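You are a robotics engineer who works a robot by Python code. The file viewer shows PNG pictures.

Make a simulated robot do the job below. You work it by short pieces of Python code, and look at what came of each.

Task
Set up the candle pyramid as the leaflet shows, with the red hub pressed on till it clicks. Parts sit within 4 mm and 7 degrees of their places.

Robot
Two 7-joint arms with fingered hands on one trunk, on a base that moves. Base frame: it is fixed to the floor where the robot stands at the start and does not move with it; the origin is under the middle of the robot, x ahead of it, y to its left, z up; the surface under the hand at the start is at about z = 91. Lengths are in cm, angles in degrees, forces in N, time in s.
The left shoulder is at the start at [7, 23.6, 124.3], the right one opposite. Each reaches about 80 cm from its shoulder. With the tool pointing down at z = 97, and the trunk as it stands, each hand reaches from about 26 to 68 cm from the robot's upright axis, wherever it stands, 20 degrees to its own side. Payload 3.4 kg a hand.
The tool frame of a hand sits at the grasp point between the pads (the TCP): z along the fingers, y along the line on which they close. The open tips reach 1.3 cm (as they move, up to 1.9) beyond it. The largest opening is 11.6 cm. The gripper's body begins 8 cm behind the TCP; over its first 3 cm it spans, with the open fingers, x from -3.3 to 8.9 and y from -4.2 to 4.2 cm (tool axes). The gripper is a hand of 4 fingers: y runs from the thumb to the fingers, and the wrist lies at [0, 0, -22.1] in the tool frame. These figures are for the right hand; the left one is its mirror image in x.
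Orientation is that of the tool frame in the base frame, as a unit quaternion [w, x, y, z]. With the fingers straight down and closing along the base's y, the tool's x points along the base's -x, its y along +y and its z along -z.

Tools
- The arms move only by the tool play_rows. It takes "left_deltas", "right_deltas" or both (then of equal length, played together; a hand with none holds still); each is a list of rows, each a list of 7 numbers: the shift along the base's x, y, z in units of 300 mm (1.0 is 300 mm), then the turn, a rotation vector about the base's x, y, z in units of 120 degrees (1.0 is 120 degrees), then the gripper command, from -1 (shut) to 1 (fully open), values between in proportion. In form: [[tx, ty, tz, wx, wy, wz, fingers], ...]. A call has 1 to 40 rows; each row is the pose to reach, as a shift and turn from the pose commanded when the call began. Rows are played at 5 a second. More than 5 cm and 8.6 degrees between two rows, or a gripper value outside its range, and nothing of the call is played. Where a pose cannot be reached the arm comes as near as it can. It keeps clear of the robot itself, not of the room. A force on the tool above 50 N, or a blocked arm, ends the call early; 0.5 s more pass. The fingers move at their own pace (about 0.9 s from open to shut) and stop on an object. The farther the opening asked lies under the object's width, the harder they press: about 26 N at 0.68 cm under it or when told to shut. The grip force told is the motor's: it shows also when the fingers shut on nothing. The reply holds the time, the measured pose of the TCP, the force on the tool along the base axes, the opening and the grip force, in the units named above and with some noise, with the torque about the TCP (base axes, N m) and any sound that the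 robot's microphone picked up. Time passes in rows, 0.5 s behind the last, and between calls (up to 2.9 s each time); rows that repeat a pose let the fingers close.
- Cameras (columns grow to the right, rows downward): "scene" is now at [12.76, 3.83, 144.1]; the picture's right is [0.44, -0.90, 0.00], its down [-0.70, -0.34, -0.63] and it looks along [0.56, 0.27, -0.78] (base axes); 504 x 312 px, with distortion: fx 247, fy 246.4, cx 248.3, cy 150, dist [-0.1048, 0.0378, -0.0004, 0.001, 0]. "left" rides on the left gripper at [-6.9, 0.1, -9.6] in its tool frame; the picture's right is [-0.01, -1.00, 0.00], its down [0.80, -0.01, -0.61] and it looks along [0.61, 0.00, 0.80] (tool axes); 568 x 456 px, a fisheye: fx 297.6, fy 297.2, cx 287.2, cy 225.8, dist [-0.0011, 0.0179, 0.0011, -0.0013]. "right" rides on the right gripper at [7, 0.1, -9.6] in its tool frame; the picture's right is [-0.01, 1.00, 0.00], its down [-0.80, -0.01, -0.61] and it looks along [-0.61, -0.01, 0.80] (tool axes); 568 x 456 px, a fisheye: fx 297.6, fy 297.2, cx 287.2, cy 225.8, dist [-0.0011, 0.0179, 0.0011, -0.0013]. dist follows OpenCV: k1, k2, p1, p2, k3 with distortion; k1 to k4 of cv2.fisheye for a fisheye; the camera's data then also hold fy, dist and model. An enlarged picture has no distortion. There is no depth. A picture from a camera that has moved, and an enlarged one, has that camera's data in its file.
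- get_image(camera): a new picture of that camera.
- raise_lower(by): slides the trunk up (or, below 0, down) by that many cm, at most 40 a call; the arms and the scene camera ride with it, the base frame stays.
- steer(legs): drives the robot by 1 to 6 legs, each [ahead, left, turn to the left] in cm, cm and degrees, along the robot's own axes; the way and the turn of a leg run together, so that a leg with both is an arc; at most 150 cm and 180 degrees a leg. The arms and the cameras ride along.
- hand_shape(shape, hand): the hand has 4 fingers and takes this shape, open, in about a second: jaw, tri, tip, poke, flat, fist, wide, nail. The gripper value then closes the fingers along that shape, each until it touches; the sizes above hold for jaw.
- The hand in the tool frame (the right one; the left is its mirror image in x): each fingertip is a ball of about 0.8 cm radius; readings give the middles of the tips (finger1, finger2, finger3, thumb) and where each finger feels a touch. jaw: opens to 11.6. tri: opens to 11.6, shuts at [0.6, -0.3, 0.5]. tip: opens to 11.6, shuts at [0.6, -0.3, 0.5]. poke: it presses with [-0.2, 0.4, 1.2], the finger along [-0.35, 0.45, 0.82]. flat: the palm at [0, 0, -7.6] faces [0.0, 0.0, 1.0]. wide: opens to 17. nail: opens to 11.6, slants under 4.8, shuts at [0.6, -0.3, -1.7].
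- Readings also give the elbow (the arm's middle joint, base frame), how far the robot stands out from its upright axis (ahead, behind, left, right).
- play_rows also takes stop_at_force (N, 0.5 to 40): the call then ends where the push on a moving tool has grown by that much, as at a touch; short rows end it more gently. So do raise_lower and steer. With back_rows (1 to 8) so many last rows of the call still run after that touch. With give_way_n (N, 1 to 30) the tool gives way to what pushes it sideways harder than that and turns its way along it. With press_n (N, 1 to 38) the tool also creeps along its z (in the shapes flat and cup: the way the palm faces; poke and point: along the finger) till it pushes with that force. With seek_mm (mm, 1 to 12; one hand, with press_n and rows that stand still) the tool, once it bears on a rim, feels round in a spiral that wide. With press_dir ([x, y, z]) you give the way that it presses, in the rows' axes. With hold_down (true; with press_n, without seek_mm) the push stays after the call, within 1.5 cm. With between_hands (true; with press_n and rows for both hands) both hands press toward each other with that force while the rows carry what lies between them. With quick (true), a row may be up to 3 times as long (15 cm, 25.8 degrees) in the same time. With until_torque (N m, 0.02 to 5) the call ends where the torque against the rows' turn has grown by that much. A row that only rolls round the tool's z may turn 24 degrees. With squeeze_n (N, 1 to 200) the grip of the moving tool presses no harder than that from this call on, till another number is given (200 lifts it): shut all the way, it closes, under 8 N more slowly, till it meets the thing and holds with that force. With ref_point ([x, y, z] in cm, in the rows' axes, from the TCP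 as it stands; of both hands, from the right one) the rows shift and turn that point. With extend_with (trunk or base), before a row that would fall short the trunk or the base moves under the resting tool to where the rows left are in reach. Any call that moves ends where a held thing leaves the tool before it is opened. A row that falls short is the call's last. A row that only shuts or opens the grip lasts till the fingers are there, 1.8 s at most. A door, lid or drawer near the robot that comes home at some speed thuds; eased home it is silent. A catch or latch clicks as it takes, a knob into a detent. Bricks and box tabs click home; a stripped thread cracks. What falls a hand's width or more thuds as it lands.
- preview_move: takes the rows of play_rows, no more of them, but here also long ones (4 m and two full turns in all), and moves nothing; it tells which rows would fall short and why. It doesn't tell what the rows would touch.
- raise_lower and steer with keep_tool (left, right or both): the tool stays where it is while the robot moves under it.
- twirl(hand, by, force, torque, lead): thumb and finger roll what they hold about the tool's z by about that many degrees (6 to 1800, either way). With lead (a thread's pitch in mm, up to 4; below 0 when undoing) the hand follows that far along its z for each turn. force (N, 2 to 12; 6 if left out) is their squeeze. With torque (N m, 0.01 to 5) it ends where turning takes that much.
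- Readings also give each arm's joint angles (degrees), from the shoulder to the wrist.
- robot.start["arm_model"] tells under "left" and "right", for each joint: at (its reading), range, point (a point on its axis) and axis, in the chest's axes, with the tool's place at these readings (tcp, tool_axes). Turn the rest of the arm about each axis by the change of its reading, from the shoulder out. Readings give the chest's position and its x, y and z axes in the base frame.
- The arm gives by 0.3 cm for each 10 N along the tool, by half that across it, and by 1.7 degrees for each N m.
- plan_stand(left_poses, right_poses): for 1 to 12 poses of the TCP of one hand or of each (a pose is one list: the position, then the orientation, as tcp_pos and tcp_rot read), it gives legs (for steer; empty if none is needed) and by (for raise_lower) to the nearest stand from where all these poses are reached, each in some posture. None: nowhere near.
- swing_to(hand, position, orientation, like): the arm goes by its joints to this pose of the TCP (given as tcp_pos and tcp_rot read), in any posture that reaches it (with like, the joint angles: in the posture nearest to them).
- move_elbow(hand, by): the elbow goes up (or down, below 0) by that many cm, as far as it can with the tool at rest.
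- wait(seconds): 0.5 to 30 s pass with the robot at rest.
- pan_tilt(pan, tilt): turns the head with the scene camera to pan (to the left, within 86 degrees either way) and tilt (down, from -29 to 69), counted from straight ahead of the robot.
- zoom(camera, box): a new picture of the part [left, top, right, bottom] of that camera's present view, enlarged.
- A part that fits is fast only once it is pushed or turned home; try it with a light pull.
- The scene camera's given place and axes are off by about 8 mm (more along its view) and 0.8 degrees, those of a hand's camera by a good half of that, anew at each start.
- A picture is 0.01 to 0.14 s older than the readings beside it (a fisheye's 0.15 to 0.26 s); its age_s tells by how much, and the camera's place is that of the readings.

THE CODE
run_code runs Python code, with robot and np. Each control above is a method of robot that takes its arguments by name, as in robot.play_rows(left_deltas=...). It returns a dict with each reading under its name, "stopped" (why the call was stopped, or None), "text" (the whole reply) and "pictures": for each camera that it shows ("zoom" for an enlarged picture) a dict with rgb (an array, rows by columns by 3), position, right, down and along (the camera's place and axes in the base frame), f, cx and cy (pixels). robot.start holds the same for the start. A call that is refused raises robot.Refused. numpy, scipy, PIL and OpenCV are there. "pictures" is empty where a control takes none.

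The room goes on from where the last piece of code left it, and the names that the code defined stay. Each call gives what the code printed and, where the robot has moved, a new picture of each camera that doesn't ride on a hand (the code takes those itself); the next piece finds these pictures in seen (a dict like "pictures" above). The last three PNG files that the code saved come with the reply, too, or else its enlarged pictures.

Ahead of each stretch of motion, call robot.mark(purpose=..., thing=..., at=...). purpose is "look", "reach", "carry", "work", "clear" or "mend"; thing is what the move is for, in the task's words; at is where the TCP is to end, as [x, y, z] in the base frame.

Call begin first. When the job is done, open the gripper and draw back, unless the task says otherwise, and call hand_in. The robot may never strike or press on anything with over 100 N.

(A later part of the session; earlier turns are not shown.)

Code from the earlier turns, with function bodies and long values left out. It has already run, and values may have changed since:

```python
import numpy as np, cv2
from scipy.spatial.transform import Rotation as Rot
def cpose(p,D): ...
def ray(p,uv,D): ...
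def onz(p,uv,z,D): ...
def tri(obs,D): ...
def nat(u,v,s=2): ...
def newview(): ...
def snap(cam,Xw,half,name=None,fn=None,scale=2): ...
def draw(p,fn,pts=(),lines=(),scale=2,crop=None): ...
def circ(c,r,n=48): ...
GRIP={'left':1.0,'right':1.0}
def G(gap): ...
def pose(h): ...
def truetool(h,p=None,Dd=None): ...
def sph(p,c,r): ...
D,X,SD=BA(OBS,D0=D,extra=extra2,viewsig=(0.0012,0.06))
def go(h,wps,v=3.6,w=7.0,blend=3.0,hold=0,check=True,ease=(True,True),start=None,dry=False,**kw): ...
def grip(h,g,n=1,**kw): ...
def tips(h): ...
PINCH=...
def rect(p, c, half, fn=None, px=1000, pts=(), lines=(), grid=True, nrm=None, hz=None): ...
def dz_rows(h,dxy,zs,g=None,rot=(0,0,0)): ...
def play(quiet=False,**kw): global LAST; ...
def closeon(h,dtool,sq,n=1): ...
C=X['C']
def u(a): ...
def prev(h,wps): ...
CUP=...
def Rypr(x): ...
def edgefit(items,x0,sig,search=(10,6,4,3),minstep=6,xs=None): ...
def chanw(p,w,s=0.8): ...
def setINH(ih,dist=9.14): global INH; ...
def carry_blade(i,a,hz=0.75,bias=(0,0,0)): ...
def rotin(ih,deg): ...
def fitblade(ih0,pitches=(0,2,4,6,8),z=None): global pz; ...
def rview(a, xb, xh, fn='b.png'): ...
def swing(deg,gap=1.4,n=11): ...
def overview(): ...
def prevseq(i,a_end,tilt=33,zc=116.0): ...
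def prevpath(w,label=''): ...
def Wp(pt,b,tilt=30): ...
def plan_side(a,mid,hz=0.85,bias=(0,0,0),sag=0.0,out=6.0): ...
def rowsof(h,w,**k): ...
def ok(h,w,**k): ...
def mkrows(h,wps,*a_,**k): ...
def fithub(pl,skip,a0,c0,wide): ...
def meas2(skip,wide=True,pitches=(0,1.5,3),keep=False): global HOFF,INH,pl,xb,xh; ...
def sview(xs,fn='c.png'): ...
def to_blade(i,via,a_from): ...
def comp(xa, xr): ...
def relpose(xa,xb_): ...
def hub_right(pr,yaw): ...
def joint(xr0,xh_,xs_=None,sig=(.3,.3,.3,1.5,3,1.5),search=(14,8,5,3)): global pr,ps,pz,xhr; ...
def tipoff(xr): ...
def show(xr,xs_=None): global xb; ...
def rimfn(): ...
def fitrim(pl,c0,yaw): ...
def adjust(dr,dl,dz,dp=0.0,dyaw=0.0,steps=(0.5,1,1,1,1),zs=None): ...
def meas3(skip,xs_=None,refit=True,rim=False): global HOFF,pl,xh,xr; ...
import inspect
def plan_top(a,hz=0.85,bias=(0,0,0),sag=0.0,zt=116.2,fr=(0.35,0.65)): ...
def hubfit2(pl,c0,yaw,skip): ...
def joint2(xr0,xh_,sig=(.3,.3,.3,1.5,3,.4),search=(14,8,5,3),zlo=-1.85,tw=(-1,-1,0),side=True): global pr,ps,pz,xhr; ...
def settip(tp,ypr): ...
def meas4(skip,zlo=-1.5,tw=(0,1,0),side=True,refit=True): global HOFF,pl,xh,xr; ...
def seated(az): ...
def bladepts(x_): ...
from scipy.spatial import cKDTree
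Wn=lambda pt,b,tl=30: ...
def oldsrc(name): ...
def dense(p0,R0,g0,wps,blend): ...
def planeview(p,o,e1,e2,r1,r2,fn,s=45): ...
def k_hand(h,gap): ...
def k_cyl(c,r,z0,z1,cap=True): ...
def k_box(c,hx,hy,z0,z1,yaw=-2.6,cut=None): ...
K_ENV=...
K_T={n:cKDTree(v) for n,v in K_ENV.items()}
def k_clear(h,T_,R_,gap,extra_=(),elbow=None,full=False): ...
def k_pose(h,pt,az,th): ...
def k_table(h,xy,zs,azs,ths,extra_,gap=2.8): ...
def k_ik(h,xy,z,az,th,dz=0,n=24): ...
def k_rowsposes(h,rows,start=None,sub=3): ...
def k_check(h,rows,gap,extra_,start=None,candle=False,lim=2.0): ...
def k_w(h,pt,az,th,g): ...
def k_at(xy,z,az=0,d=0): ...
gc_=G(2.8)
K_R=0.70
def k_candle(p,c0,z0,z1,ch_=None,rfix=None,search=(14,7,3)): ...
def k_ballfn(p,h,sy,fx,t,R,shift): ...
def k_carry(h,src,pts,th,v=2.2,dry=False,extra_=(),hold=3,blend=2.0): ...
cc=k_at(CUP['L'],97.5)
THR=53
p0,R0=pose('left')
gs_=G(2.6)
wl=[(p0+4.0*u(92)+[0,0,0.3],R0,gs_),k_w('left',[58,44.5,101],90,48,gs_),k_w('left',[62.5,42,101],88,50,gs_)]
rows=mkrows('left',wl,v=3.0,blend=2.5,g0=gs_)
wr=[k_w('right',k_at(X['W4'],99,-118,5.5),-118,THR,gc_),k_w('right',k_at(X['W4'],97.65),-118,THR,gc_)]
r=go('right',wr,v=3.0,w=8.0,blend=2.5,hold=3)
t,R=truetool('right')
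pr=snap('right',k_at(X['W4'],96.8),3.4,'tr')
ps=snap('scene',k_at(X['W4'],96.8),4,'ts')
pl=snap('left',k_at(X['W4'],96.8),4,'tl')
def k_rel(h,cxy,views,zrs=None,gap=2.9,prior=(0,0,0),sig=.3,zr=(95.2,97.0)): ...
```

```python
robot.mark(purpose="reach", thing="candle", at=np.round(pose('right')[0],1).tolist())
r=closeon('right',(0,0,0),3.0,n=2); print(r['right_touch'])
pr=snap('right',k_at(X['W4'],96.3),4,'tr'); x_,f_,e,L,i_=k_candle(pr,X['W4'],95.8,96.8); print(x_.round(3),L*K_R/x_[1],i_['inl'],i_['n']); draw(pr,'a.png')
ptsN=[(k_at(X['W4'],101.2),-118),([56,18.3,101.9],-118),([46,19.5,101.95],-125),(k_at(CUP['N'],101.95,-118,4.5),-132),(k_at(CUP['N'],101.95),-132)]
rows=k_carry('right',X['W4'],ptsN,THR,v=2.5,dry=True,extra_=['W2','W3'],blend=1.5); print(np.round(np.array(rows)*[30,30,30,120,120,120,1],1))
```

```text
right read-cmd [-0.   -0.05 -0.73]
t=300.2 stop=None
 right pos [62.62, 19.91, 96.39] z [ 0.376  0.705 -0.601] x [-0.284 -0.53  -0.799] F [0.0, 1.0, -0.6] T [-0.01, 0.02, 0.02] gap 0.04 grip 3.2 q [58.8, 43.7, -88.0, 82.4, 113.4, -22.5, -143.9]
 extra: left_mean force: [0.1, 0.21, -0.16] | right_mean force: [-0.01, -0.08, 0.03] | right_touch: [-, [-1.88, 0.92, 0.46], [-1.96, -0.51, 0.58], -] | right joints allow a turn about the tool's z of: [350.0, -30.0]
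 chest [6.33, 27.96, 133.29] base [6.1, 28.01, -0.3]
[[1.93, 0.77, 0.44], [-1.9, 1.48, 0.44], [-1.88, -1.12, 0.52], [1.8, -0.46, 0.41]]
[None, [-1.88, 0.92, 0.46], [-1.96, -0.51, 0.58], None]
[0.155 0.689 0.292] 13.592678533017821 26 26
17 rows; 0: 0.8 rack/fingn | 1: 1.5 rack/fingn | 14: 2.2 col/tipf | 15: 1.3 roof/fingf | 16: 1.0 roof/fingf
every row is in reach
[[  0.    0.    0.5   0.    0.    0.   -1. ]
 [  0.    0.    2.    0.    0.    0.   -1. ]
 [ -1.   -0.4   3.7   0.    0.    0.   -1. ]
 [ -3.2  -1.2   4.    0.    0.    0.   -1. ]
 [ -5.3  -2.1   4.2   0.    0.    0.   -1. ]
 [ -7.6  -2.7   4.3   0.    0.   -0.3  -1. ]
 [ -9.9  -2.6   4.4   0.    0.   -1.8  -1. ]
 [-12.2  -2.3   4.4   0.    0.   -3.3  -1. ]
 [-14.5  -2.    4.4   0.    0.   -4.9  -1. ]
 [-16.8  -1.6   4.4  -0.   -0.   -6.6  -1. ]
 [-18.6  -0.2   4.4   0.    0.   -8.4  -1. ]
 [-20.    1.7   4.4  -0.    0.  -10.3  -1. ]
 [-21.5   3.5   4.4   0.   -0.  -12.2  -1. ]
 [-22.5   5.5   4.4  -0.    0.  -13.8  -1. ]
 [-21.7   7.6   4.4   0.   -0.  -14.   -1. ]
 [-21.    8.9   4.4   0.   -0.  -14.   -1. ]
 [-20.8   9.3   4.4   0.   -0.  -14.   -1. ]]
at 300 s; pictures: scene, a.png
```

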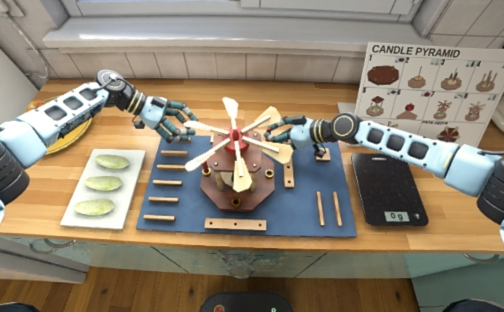

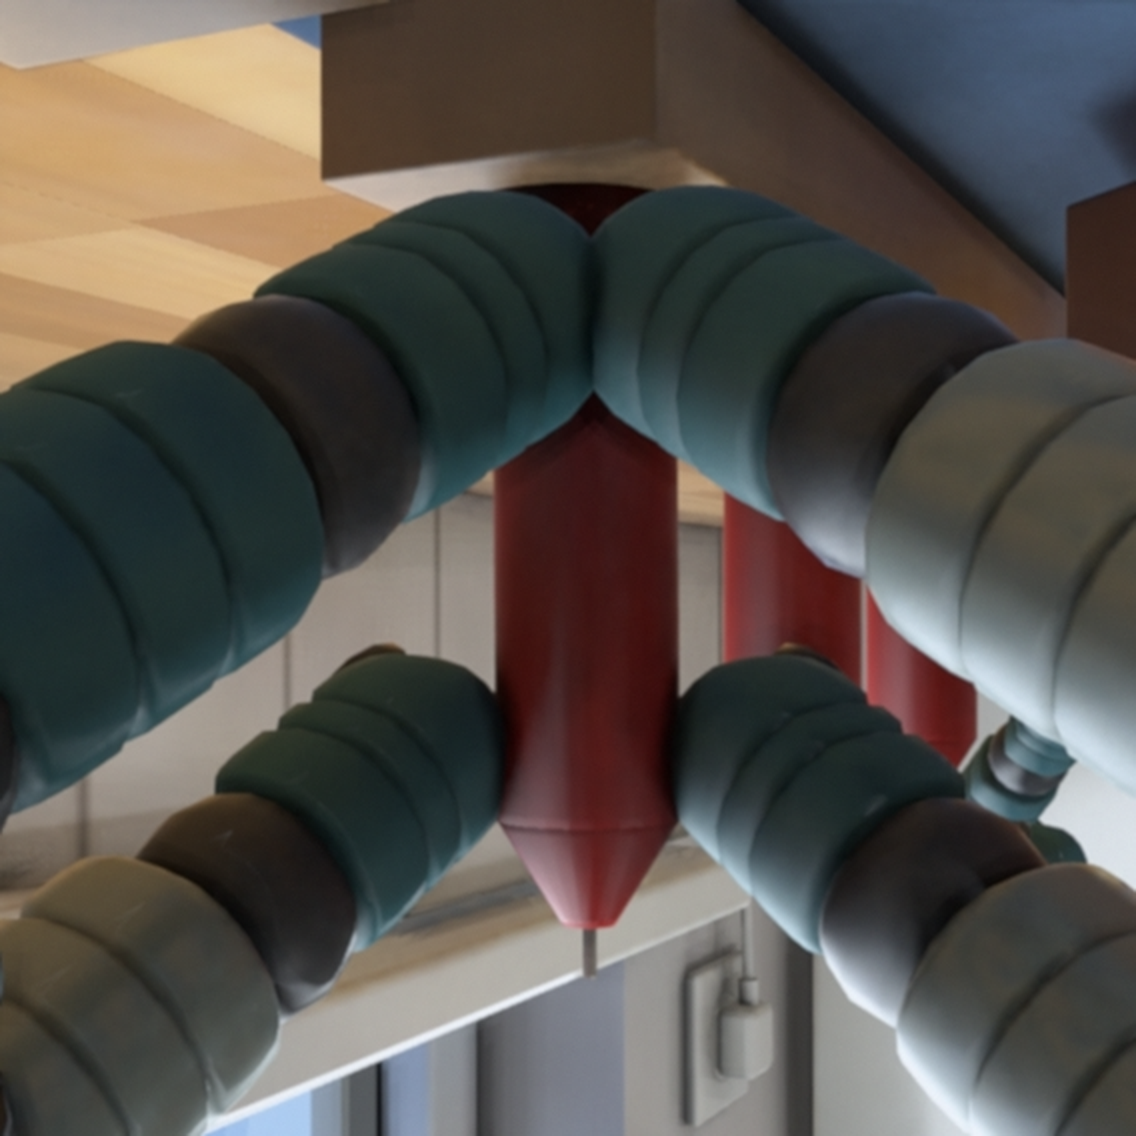

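```python
p0,R0=pose('right'); c_tR=R0.T@(k_at(X['W4'],97.55)+0.1*R0[:,1]-p0); R0R=R0.copy()
def k_cw(c_t,R0_,az0,pt,az,g=-1):
    R1=Rot.from_euler('z',az-az0,degrees=True).as_matrix()@R0_; return (np.array(pt,float)-R1@c_t,R1,g)
w=[k_cw(c_tR,R0R,-118,pt,az) for pt,az in [(k_at(X['W4'],101.2)+0.1*R0[:,1],-118),([56,18.3,101.9],-118),([46,19.5,101.95],-125),(k_at(CUP['N'],101.95,-118,5),-132),(k_at(CUP['N'],101.95,-122,2.2),-132)]]
robot.mark(purpose="carry", thing="candle", at=k_cw(c_tR,R0R,-118,k_at(CUP['N'],99.9),-132)[0].round(1).tolist())
r=go('right',w,v=2.4,w=7.0,blend=1.5,hold=1,start=(p0,R0))
print(w[-1][0].round(2),r['right_elbow'])
cc=k_at(CUP['N'],97.5)
pr=snap('right',cc+[0,0,1],7,'tr'); draw(pr,'a.png',lines=[circ(k_at(CUP['N'],96),r_) for r_ in (1.06,0.8)])
ps=snap('scene',cc+[0,0,3],10,'ts'); draw(ps,'b.png',lines=[circ(k_at(CUP['N'],96),r_) for r_ in (1.06,0.8)])
```

```text
right read-cmd [ 0.02  0.01 -0.65]
t=303.8 stop=None
 right pos [40.76, 27.37, 100.87] z [ 0.533  0.591 -0.605] x [-0.404 -0.451 -0.796] F [0.9, 0.3, 0.7] T [0.03, 0.0, 0.03] gap 0.04 grip 3.1 q [29.7, 52.4, -80.7, 137.3, -0.2, -48.0, -40.9]
 extra: right_touch: [-, [-1.83, 0.87, 0.38], [-1.89, -0.51, 0.47], -] | right joints allow a turn about the tool's z of: [240.0, -200.0]
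 chest [6.4, 28.02, 133.22] base [6.1, 28.01, -0.3]
[ 40.74  27.31 100.79] [22.84, -15.92, 117.19]
at 304 s; pictures: scene, a.png, b.png
```

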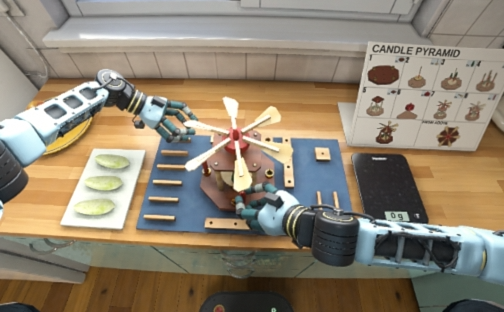

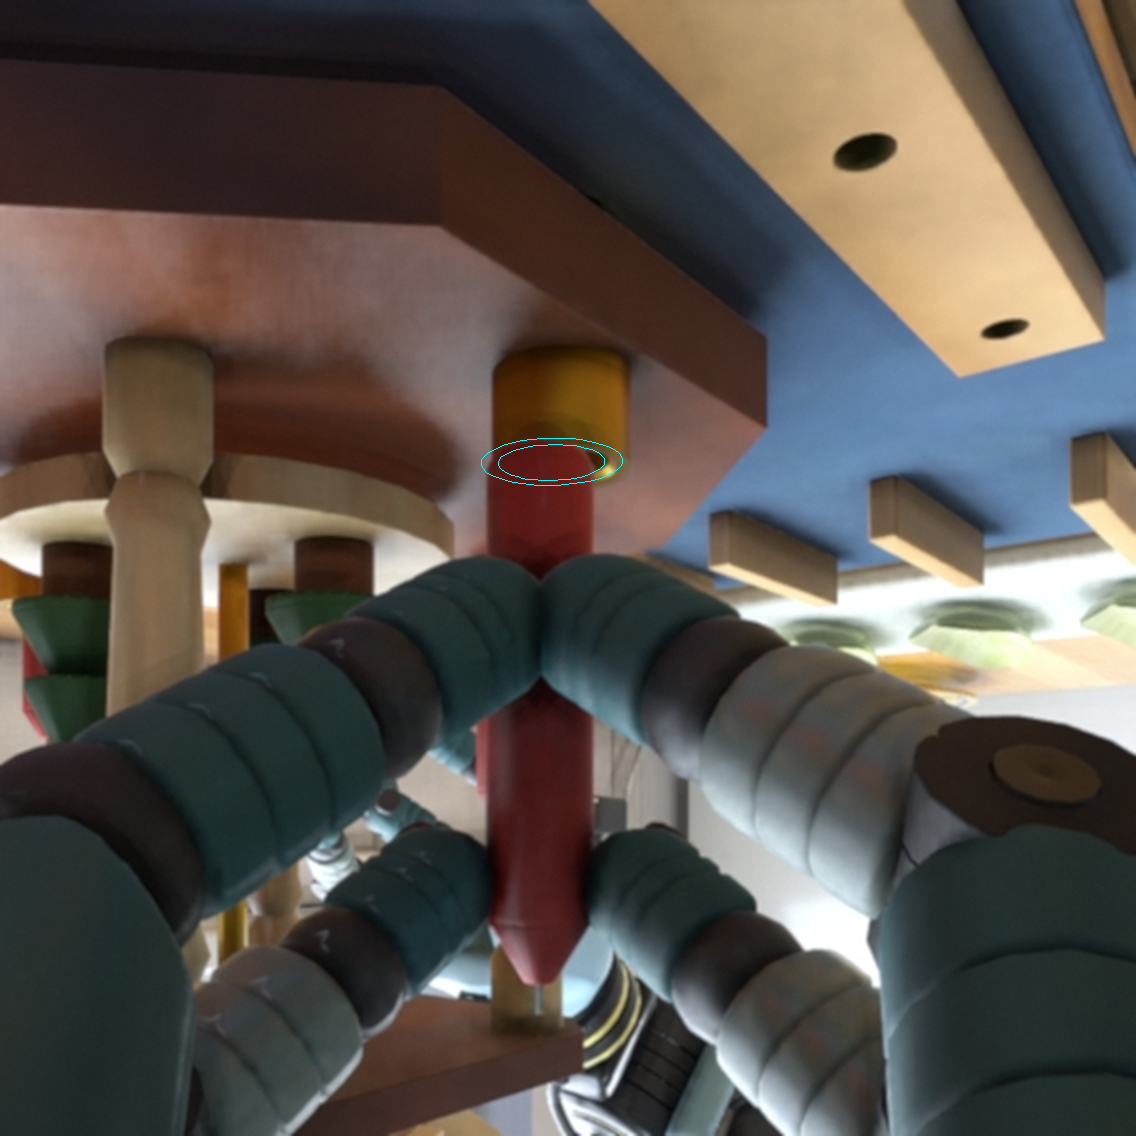

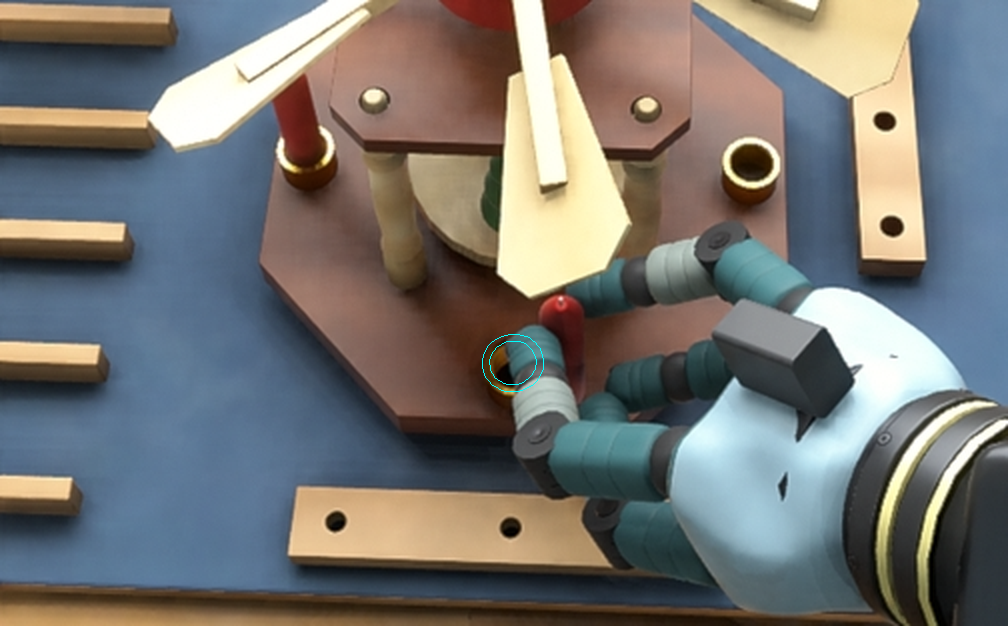

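```python
p0,R0=pose('right')
w=[k_cw(c_tR,R0R,-118,k_at(CUP['N'],101.88)+0.1*R0[:,1],-132)]
r=go('right',w,v=1.0,w=7.0,blend=1.5,hold=2,start=(p0,R0))
def k_cyl_fit(p,c0,r0,z0,z1,ch_,search=(20,10,5,3),sides=(1,-1)):
    cam=cpose(p,D)[1]; e=(np.array([c0[0],c0[1],0])-cam)*[1,1,0]; L=np.linalg.norm(e); e/=L; f_=np.array([-e[1],e[0],0]); zs=np.arange(z0,z1,0.04)
    def fn(x):
        o=[]
        for s in sides:
            al=np.arcsin(x[1]/L); A_=np.array([c0[0],c0[1],0])+x[1]*(s*f_*np.cos(al)-e*np.sin(al))+x[0]*f_+zs[:,None]*[0,0,1]
            o.append((A_,A_+[0,0,.05],A_-0.1*s*f_))
        return tuple(np.vstack([q[i] for q in o]) for i in range(3))
    x_,i_=edgefit([(p,ch_,fn)],[0,r0],[.4,.05],search=search)
    return x_,f_,e,L,i_,[[A_,B_] for A_,B_ in zip(*fn(x_)[:2])]
pr=snap('right',k_at(CUP['N'],96.5),3,'tr')
xa,f_,e,L,ia,La=k_cyl_fit(pr,CUP['N'],1.06,94.8,95.8,chanw(pr,(0.3,1,-1.5)))
xc,f_,e,L,ic,Lc=k_cyl_fit(pr,CUP['N'],0.7,97.0,97.5,chanw(pr,(1,-2,0)))
print('cup',xa.round(3),ia['inl'],ia['n'],'depth',L*1.06/xa[1],'| candle',xc.round(3),ic['inl'],ic['n'],'depth',L*0.69/xc[1],'L',L,f_)
draw(pr,'a.png',lines=La+Lc)
ps=snap('scene',k_at(CUP['N'],99),5,'ts'); rect(ps,k_at(CUP['N'],99),4,'b.png',hz=5.5,lines=[circ(k_at(CUP['N'],96),1.06),[k_at(CUP['N'],96),k_at(CUP['N'],104)]])
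ps=snap('scene',k_at(CUP['N'],101),10,'ts'); draw(ps,'c.png')
```

```text
right read-cmd [ 0.02  0.01 -0.74]
t=305.3 stop=None
 right pos [41.83, 29.24, 100.63] z [ 0.537  0.593 -0.6  ] x [-0.409 -0.439 -0.8  ] F [0.1, 0.3, 0.2] T [0.0, -0.03, 0.0] gap 0.04 grip 3.0 q [30.8, 47.4, -80.4, 133.8, 0.8, -49.5, -41.2]
 extra: left_mean force: [0.12, 0.62, 0.29] | right_mean force: [0.1, 0.17, -0.33] | right_touch: [-, [-1.8, 0.93, 0.43], [-1.94, -0.53, 0.56], -] | right joints allow a turn about the tool's z of: [220.0, -200.0]
 chest [6.38, 28.02, 133.22] base [6.1, 28.01, -0.3]
cup [0.089 1.043] 48 50 depth 13.568862665560433 | candle [0.078 0.821] 19 25 depth 11.217235378900433 L 13.353874959452334 [-0.73863521  0.67410536  0.        ]
at 305 s; pictures: scene, a.png, b.png, c.png
```

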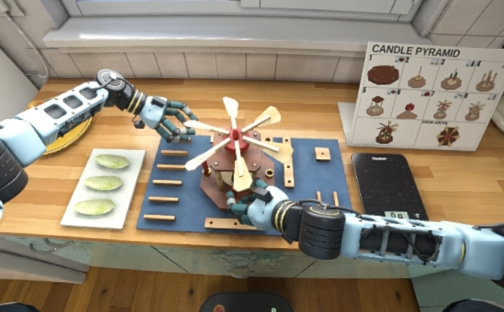

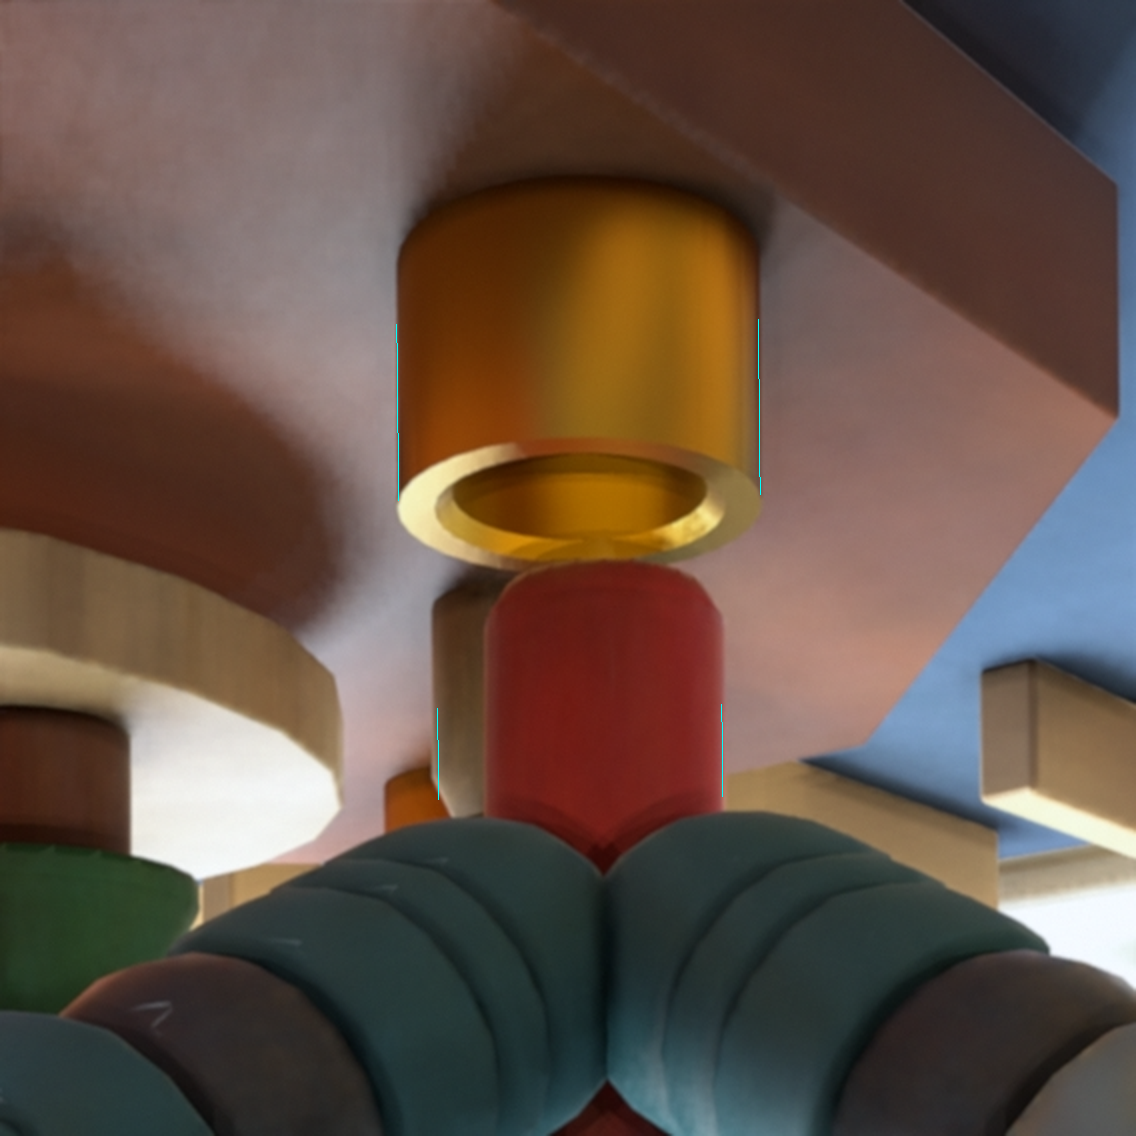

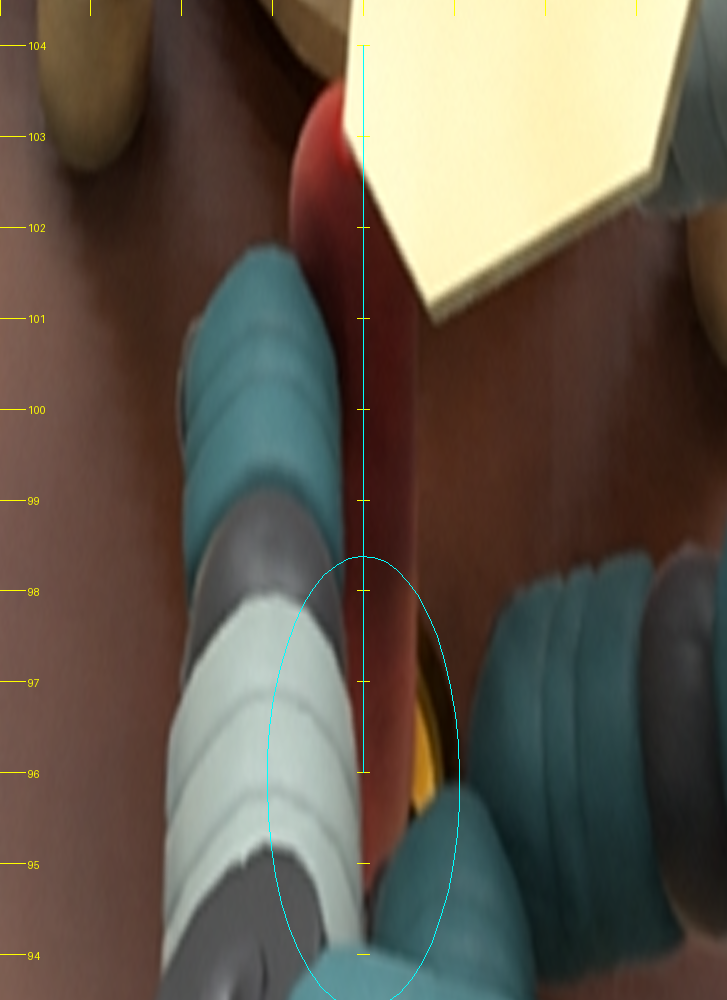

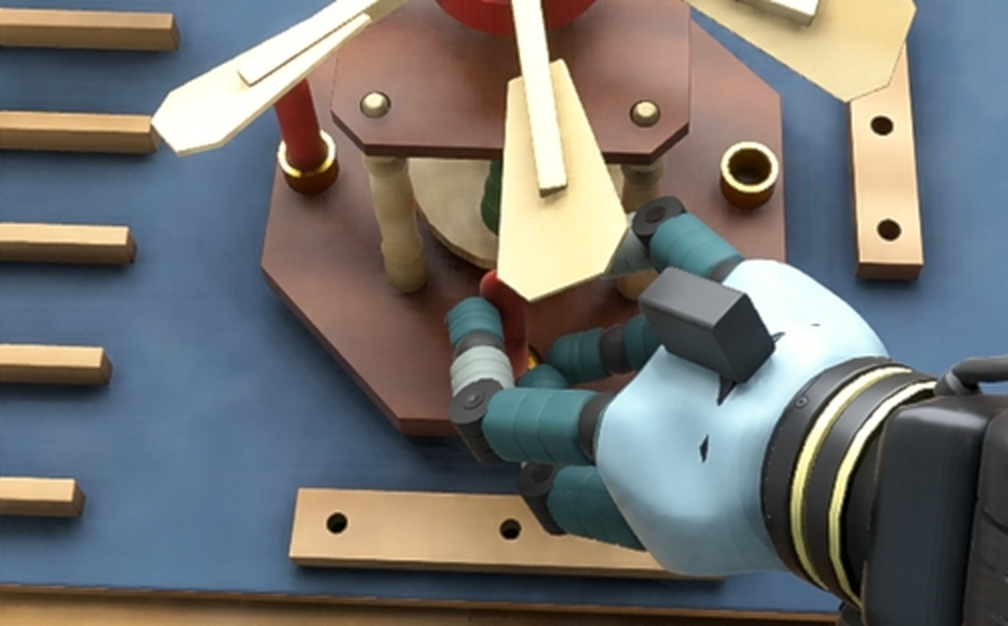

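```python
ps=snap('scene',k_at(C,96)+[-3,0,0],10.5,'ts')
for n in ('R','L'):
    cam=cpose(ps,D)[1]
    p_=snap('scene',k_at(CUP[n],96),3,'ts2'); x_,f2,e2,L2,i2,ln=k_cyl_fit(p_,CUP[n],1.06,94.9,95.7,chanw(p_,(0.3,1,-1.5)),search=(16,8,4,3)); print(n,x_.round(3),i2['inl'],i2['n'],f2.round(2))
    rect(p_,k_at(CUP[n],96),2,{'R':'a.png','L':'b.png'}[n],hz=2.6,px=600,lines=[circ(k_at(CUP[n],96),1.05)]+ln)
p_=snap('scene',k_at(CUP['N'],97),3,'ts2'); rect(p_,k_at(CUP['N'],97),2,'c.png',hz=3,px=900,lines=[circ(k_at(CUP['N'],96),1.05)])
x_,f2,e2,L2,i2,ln=k_cyl_fit(pr,CUP['N']+0.22*f_,0.69,96.95,97.5,chanw(pr,(1,-2,0)),search=(8,4,3)); print(x_.round(3),i2['inl'],i2['n'])
```

```text
R [0.104 0.935] 25 35 [0.19 0.98 0.  ]
L [-0.085  1.039] 27 40 [-0.31  0.95  0.  ]
[-0.003  0.683] 28 28
at 305 s; pictures: a.png, b.png, c.png
```

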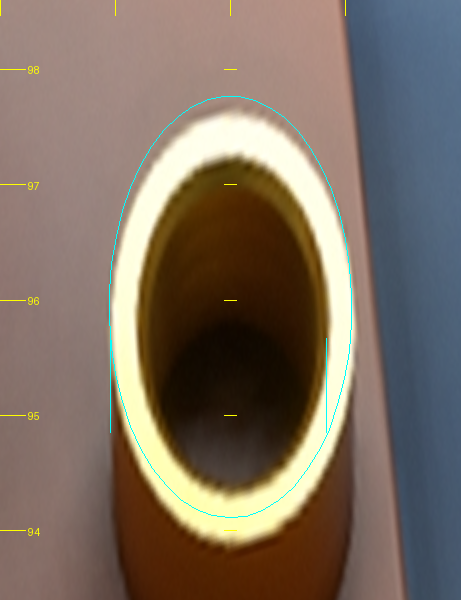

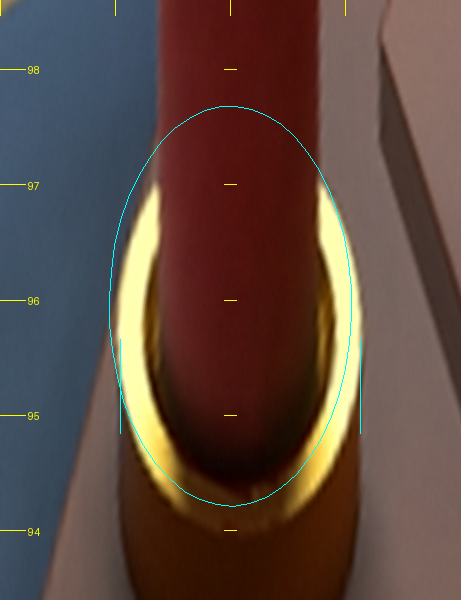

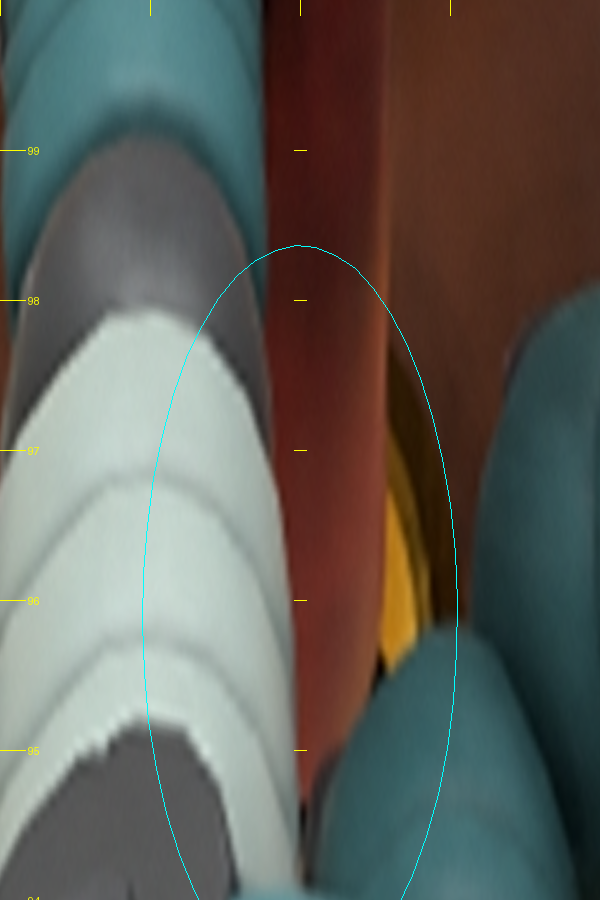

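```python
r=play(right_deltas=dz_rows('right',(0.04,-0.14),(-.2,-.55,-1.0,-1.5,-1.9,-1.9,-1.9)))
pr=snap('right',k_at(CUP['N'],98),5,'tr'); draw(pr,'a.png')
p_=snap('scene',k_at(CUP['N'],98),4,'ts2'); rect(p_,k_at(CUP['N'],98),2.5,'b.png',hz=4.5,px=900,lines=[circ(k_at(CUP['N'],96),1.05)])
```

```text
right read-cmd [ 0.08 -0.18 -0.76]
t=307.5 stop=None
 right pos [41.93, 28.91, 98.71] z [ 0.537  0.593 -0.6  ] x [-0.409 -0.439 -0.8  ] F [-0.1, 0.4, 1.3] T [0.05, 0.0, 0.02] gap 0.04 grip 3.1 q [28.9, 47.3, -80.8, 130.9, -1.9, -46.4, -40.5]
 extra: left_mean force: [-0.13, -0.01, 0.2] | right_mean force: [0.01, 0.17, 1.15] | right_touch: [-, [-1.75, 0.92, 0.38], [-1.97, -0.48, 0.52], -] | right joints allow a turn about the tool's z of: [220.0, -200.0]
 chest [6.36, 28.03, 133.22] base [6.1, 28.01, -0.3]
at 307 s; pictures: scene, a.png, b.png
```

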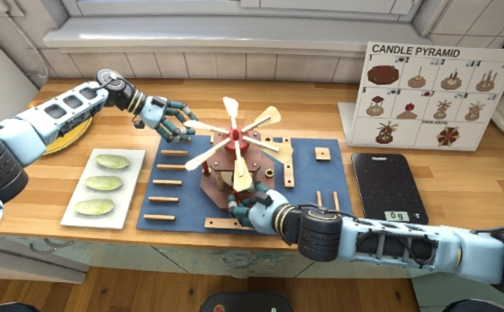

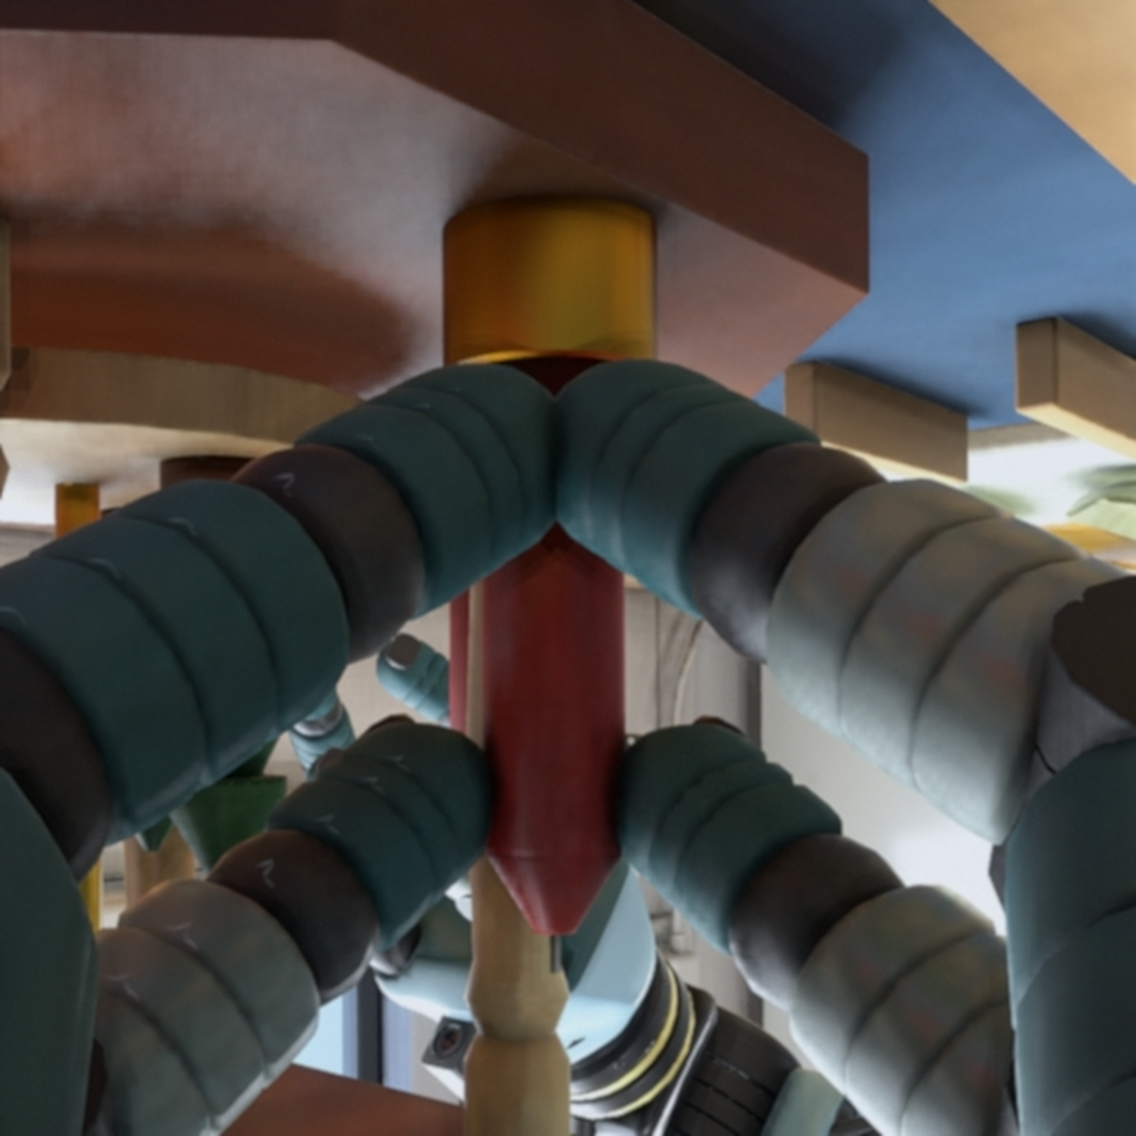

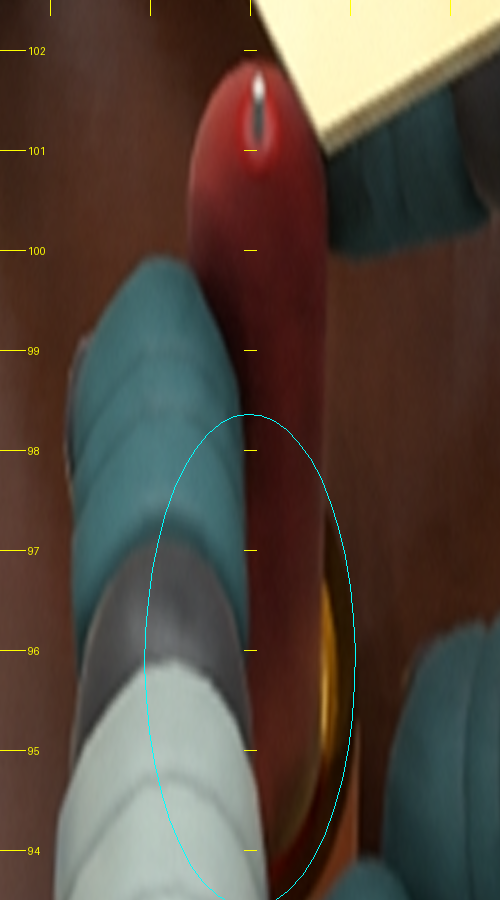

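```python
p0,R0=pose('right')
print('W3'); k_table('right',X['W3'],(97.65,100.5),range(-103,-89,3),(44,46,48),['W2'],gap=2.6)
for az3 in (-100,-96):
    wr=[(p0+3.5*u(-126)+[0,0,0.3],R0,gs_),k_w('right',[45,19,100.5],-124,52,gs_),k_w('right',[56,16.5,100],-110,49,gs_),k_w('right',k_at(X['W3'],98.3,az3,5.5),az3,46,gs_),k_w('right',k_at(X['W3'],97.65),az3,46,gs_)]
    rows=mkrows('right',wr,v=3.0,blend=2.0,g0=gs_); k_check('right',rows,2.6,['W2','W3','cN'],lim=2.0); print(robot.preview_move(right_deltas=rows)['text'])
    wc=[k_w('right',pt,az,46,-1) for pt,az in [(k_at(X['W3'],100.8),az3),([61,20,101.5],-100),([54.5,18.5,101.95],-100),(k_at(CUP['R'],101.95),-100)]]
    st_=wr[-1][:2]; rows2=mkrows('right',wc,v=2.2,blend=1.5,start=st_,g0=-1); k_check('right',rows2,1.2,['W2','cN'],start=st_,candle=True,lim=2.5)
    r_=prev('right',[w_[:2] for w_ in wr+wc])
    print(k_ik('right',X['W3'],97.65,az3,46,0,n=40))
```

```text
W3
-103 44: 0.4 base/fingn | 46: 0.3 base/fingn | 48: 0.2 base/fingn
-100 44: 0.5 base/fingn | 46: 0.5 base/fingn | 48: 0.4 base/fingn
-97 44: 0.7 base/fingn | 46: 0.6 base/fingn | 48: 0.6 base/fingn
-94 44: 0.8 rack/fingn | 46: 0.7 rack/fingn | 48: 0.7 rack/fingn
-91 44: 0.8 rack/fingn | 46: 0.7 rack/fingn | 48: 0.7 rack/fingn
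15 rows; 0: 0.3 cN/tipf | 1: 0.7 cN/tipf | 2: 1.8 cN/tipf | 9: 1.7 leaflet/wrist | 10: 0.1 leaflet/wrist | 11: 0.2 leaflet/wrist | 12: 0.9 rack/fingn | 13: 0.7 W3/tipf | 14: 0.5 base/fingn
every row is in reach
right fingertips at the last pose, as now bent (base frame): [[62.3, 24.1, 94.9], [62.1, 26.8, 97.6], [64.6, 26.3, 97.6], [63.6, 23.9, 95.0]]
12 rows; 0: 0.7 rack/fingn | 1: 1.4 base/fingn | 2: 1.0 wheel/palm | 3: 1.4 wheel/palm | 4: 1.5 leaflet/wrist | 5: 0.5 leaflet/wrist | 6: 0.7 leaflet/wrist | 7: 1.6 leaflet/wrist | 8: 2.1 base/candle | 9: 0.7 cups/candle | 10: 0.7 cups/candle | 11: 0.7 cups/candle
every row is in reach
right fingertips at the last pose, as now bent (base frame): [[49.5, 19.3, 99.2], [49.2, 22.0, 101.9], [51.8, 21.5, 101.9], [50.8, 19.1, 99.3]]
[(50, [61, 27, -82, 63, -67, 46, 24]), (18, [54, 26, -69, 63, 101, -51, -154])]
16 rows; 0: 0.3 cN/tipf | 1: 0.6 cN/tipf | 2: 1.7 cN/tipf | 10: 0.5 leaflet/wrist | 11: -0.6 leaflet/wrist | 12: -0.1 leaflet/wrist | 13: 1.0 rack/fingn | 14: 0.7 W3/tipf | 15: 0.6 W3/tipf
every row is in reach
right fingertips at the last pose, as now bent (base frame): [[62.5, 24.0, 94.9], [62.0, 26.7, 97.6], [64.6, 26.4, 97.6], [63.8, 23.9, 95.0]]
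12 rows; 0: 0.7 rack/fingn | 1: 1.4 rack/fingn | 2: 1.4 wheel/palm | 3: 1.6 wheel/palm | 4: 1.4 leaflet/wrist | 5: 0.5 leaflet/wrist | 6: 0.7 leaflet/wrist | 7: 1.6 leaflet/wrist | 8: 2.1 base/candle | 9: 0.7 cups/candle | 10: 0.7 cups/candle | 11: 0.7 cups/candle
every row is in reach
right fingertips at the last pose, as now bent (base frame): [[49.5, 19.3, 99.2], [49.2, 22.0, 101.9], [51.8, 21.5, 101.9], [50.8, 19.1, 99.3]]
[(48, [61, 25, -79, 58, -66, 51, 17]), (11, [58, 24, -73, 58, 108, -54, -161])]
at 307 s; pictures: scene
```

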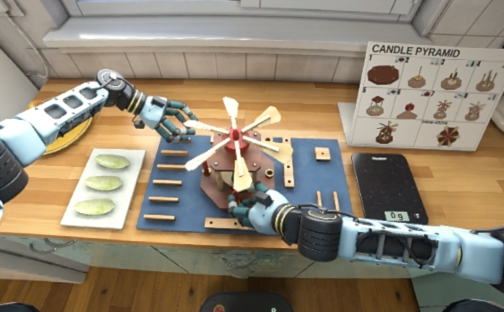

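```python
ps=snap('scene',[66,-12,100],24,'ts'); draw(ps,'a.png')
pl=snap('left',[66,-5,102],18,'tl'); draw(pl,'b.png')
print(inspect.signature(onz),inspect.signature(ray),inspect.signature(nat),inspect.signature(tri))
```

```text
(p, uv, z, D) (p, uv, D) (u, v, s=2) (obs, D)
at 307 s; pictures: a.png, b.png
```

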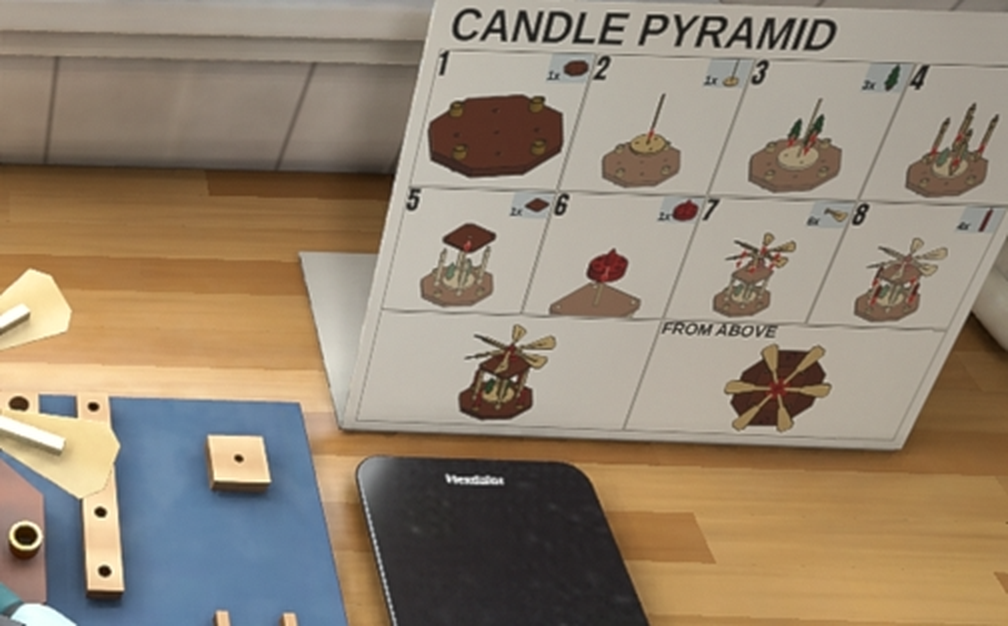

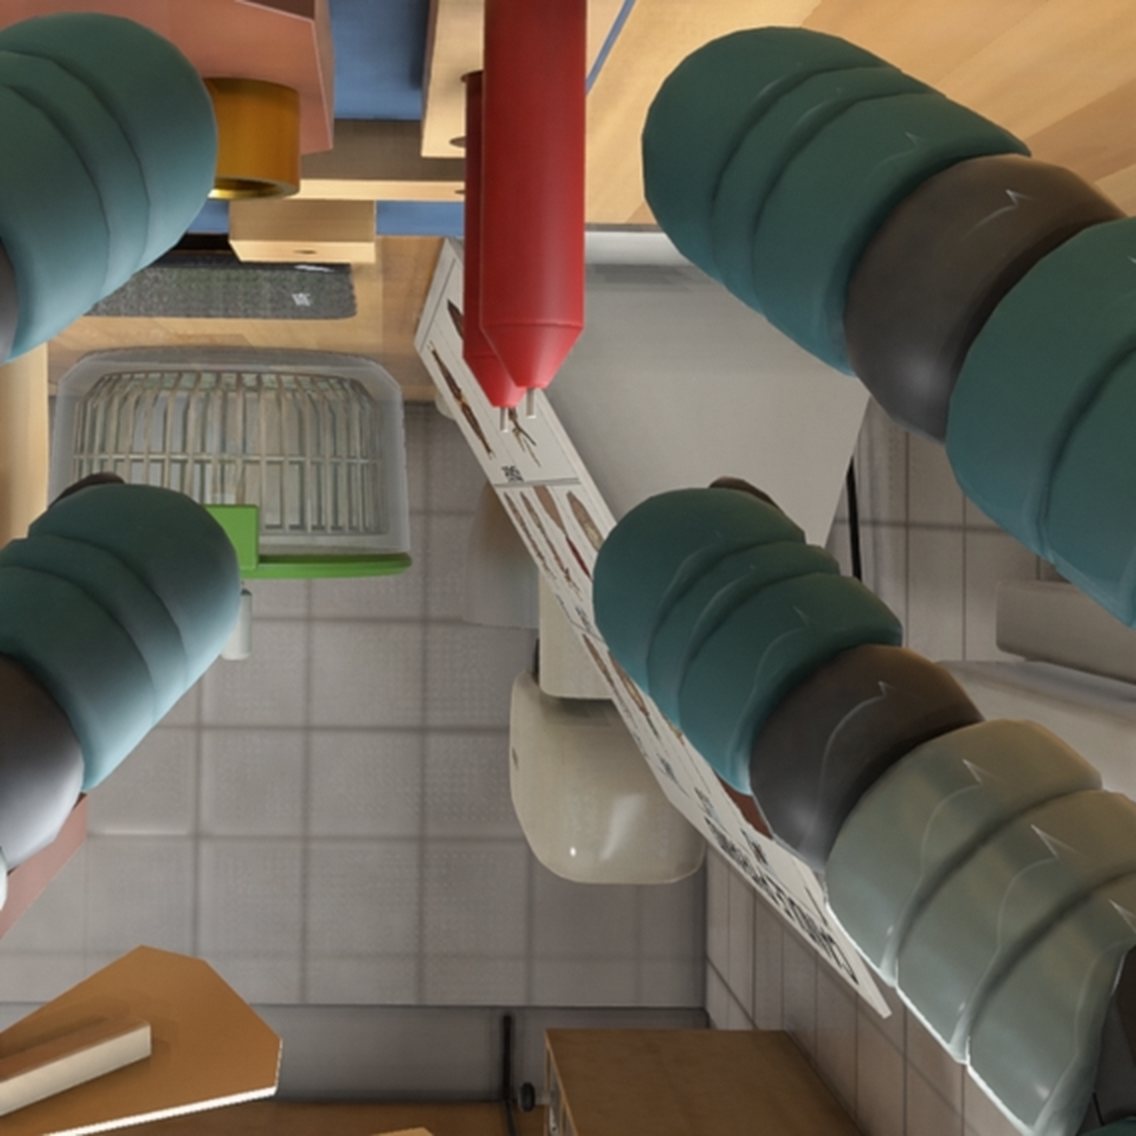

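```python
def k_tri(obs):
    A_=np.zeros((3,3)); b_=np.zeros(3)
    for p,uv in obs:
        o,d_=ray(p,nat(*uv),D); M=np.eye(3)-np.outer(d_,d_)/(d_@d_); A_+=M; b_+=M@o
    return np.linalg.solve(A_,b_)
Lb=k_tri([(ps,(340,428)),(pl,(445,240))]); Lt=k_tri([(ps,(437,0)),(pl,(890,1015))]); Lr=k_tri([(ps,(903,450)),(pl,(415,345))]); print(Lb.round(1),Lt.round(1),Lr.round(1))
K_ENV['leaflet']=np.array([Lb+(Lt-Lb)*s_+(Lr-Lb)*q_ for s_ in np.linspace(0,1,60) for q_ in np.linspace(0,1,60)]); K_T['leaflet']=cKDTree(K_ENV['leaflet'])
az3=-98
wr=[(p0+3.5*u(-126)+[0,0,0.3],R0,gs_),k_w('right',[45,19,100.5],-124,52,gs_),k_w('right',[56,16.5,100],-110,49,gs_),k_w('right',k_at(X['W3'],98.5,az3,5.5),az3,46,gs_),k_w('right',k_at(X['W3'],97.7)+[0.03,0.05,0],az3,46,gs_)]
rows=mkrows('right',wr,v=3.0,blend=2.0,g0=gs_); k_check('right',rows,2.6,['W2','W3','cN'],lim=3.0); print(robot.preview_move(right_deltas=rows)['text'])
print(np.round(np.array(rows)*[30,30,30,120,120,120,1],1))
```

```text
[62.3 -3.6 91.5] [ 77.6  -4.7 117.4] [ 60.2 -46.3  91.2]
16 rows; 0: 0.3 cN/tipf | 1: 0.6 cN/tipf | 2: 1.7 cN/tipf | 3: 2.3 col/tipf | 9: 2.9 colrack/fingn | 10: 2.5 colrack/fingn | 11: 2.1 colrack/fingn | 12: 1.5 rack/fingn | 13: 1.0 rack/fingn | 14: 0.6 W3/tipf | 15: 0.6 W3/tipf
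every row is in reach
right fingertips at the last pose, as now bent (base frame): [[62.4, 24.1, 94.9], [62.1, 26.8, 97.7], [64.7, 26.4, 97.7], [63.7, 24.0, 95.0]]
[[ -0.4  -0.5   0.1   0.    0.    0.   -0.6]
 [ -1.3  -1.9   0.2  -0.    0.    0.   -0.6]
 [ -1.2  -4.4   0.4  -0.2   0.1   1.6  -0.6]
 [  0.   -6.9   0.4  -0.6   0.2   4.1  -0.6]
 [  1.3  -9.3   0.5  -0.9   0.3   6.6  -0.6]
 [  3.2 -11.3   0.5  -1.4   0.5   9.6  -0.6]
 [  5.9 -12.    0.4  -2.    0.9  12.9  -0.6]
 [  8.5 -12.7   0.3  -2.6   1.2  16.3  -0.6]
 [ 11.2 -13.3   0.2  -3.2   1.5  19.6  -0.6]
 [ 13.9 -13.4   0.   -4.    1.9  23.2  -0.6]
 [ 16.4 -12.2  -0.4  -4.9   2.2  27.2  -0.6]
 [ 18.7 -10.8  -0.9  -5.9   2.5  31.1  -0.6]
 [ 20.6  -8.9  -1.4  -6.6   2.7  34.1  -0.6]
 [ 21.1  -6.3  -1.7  -6.7   2.7  34.4  -0.6]
 [ 21.4  -4.7  -2.   -6.7   2.7  34.4  -0.6]
 [ 21.5  -4.1  -2.1  -6.7   2.7  34.4  -0.6]]
at 307 s; pictures: scene
```

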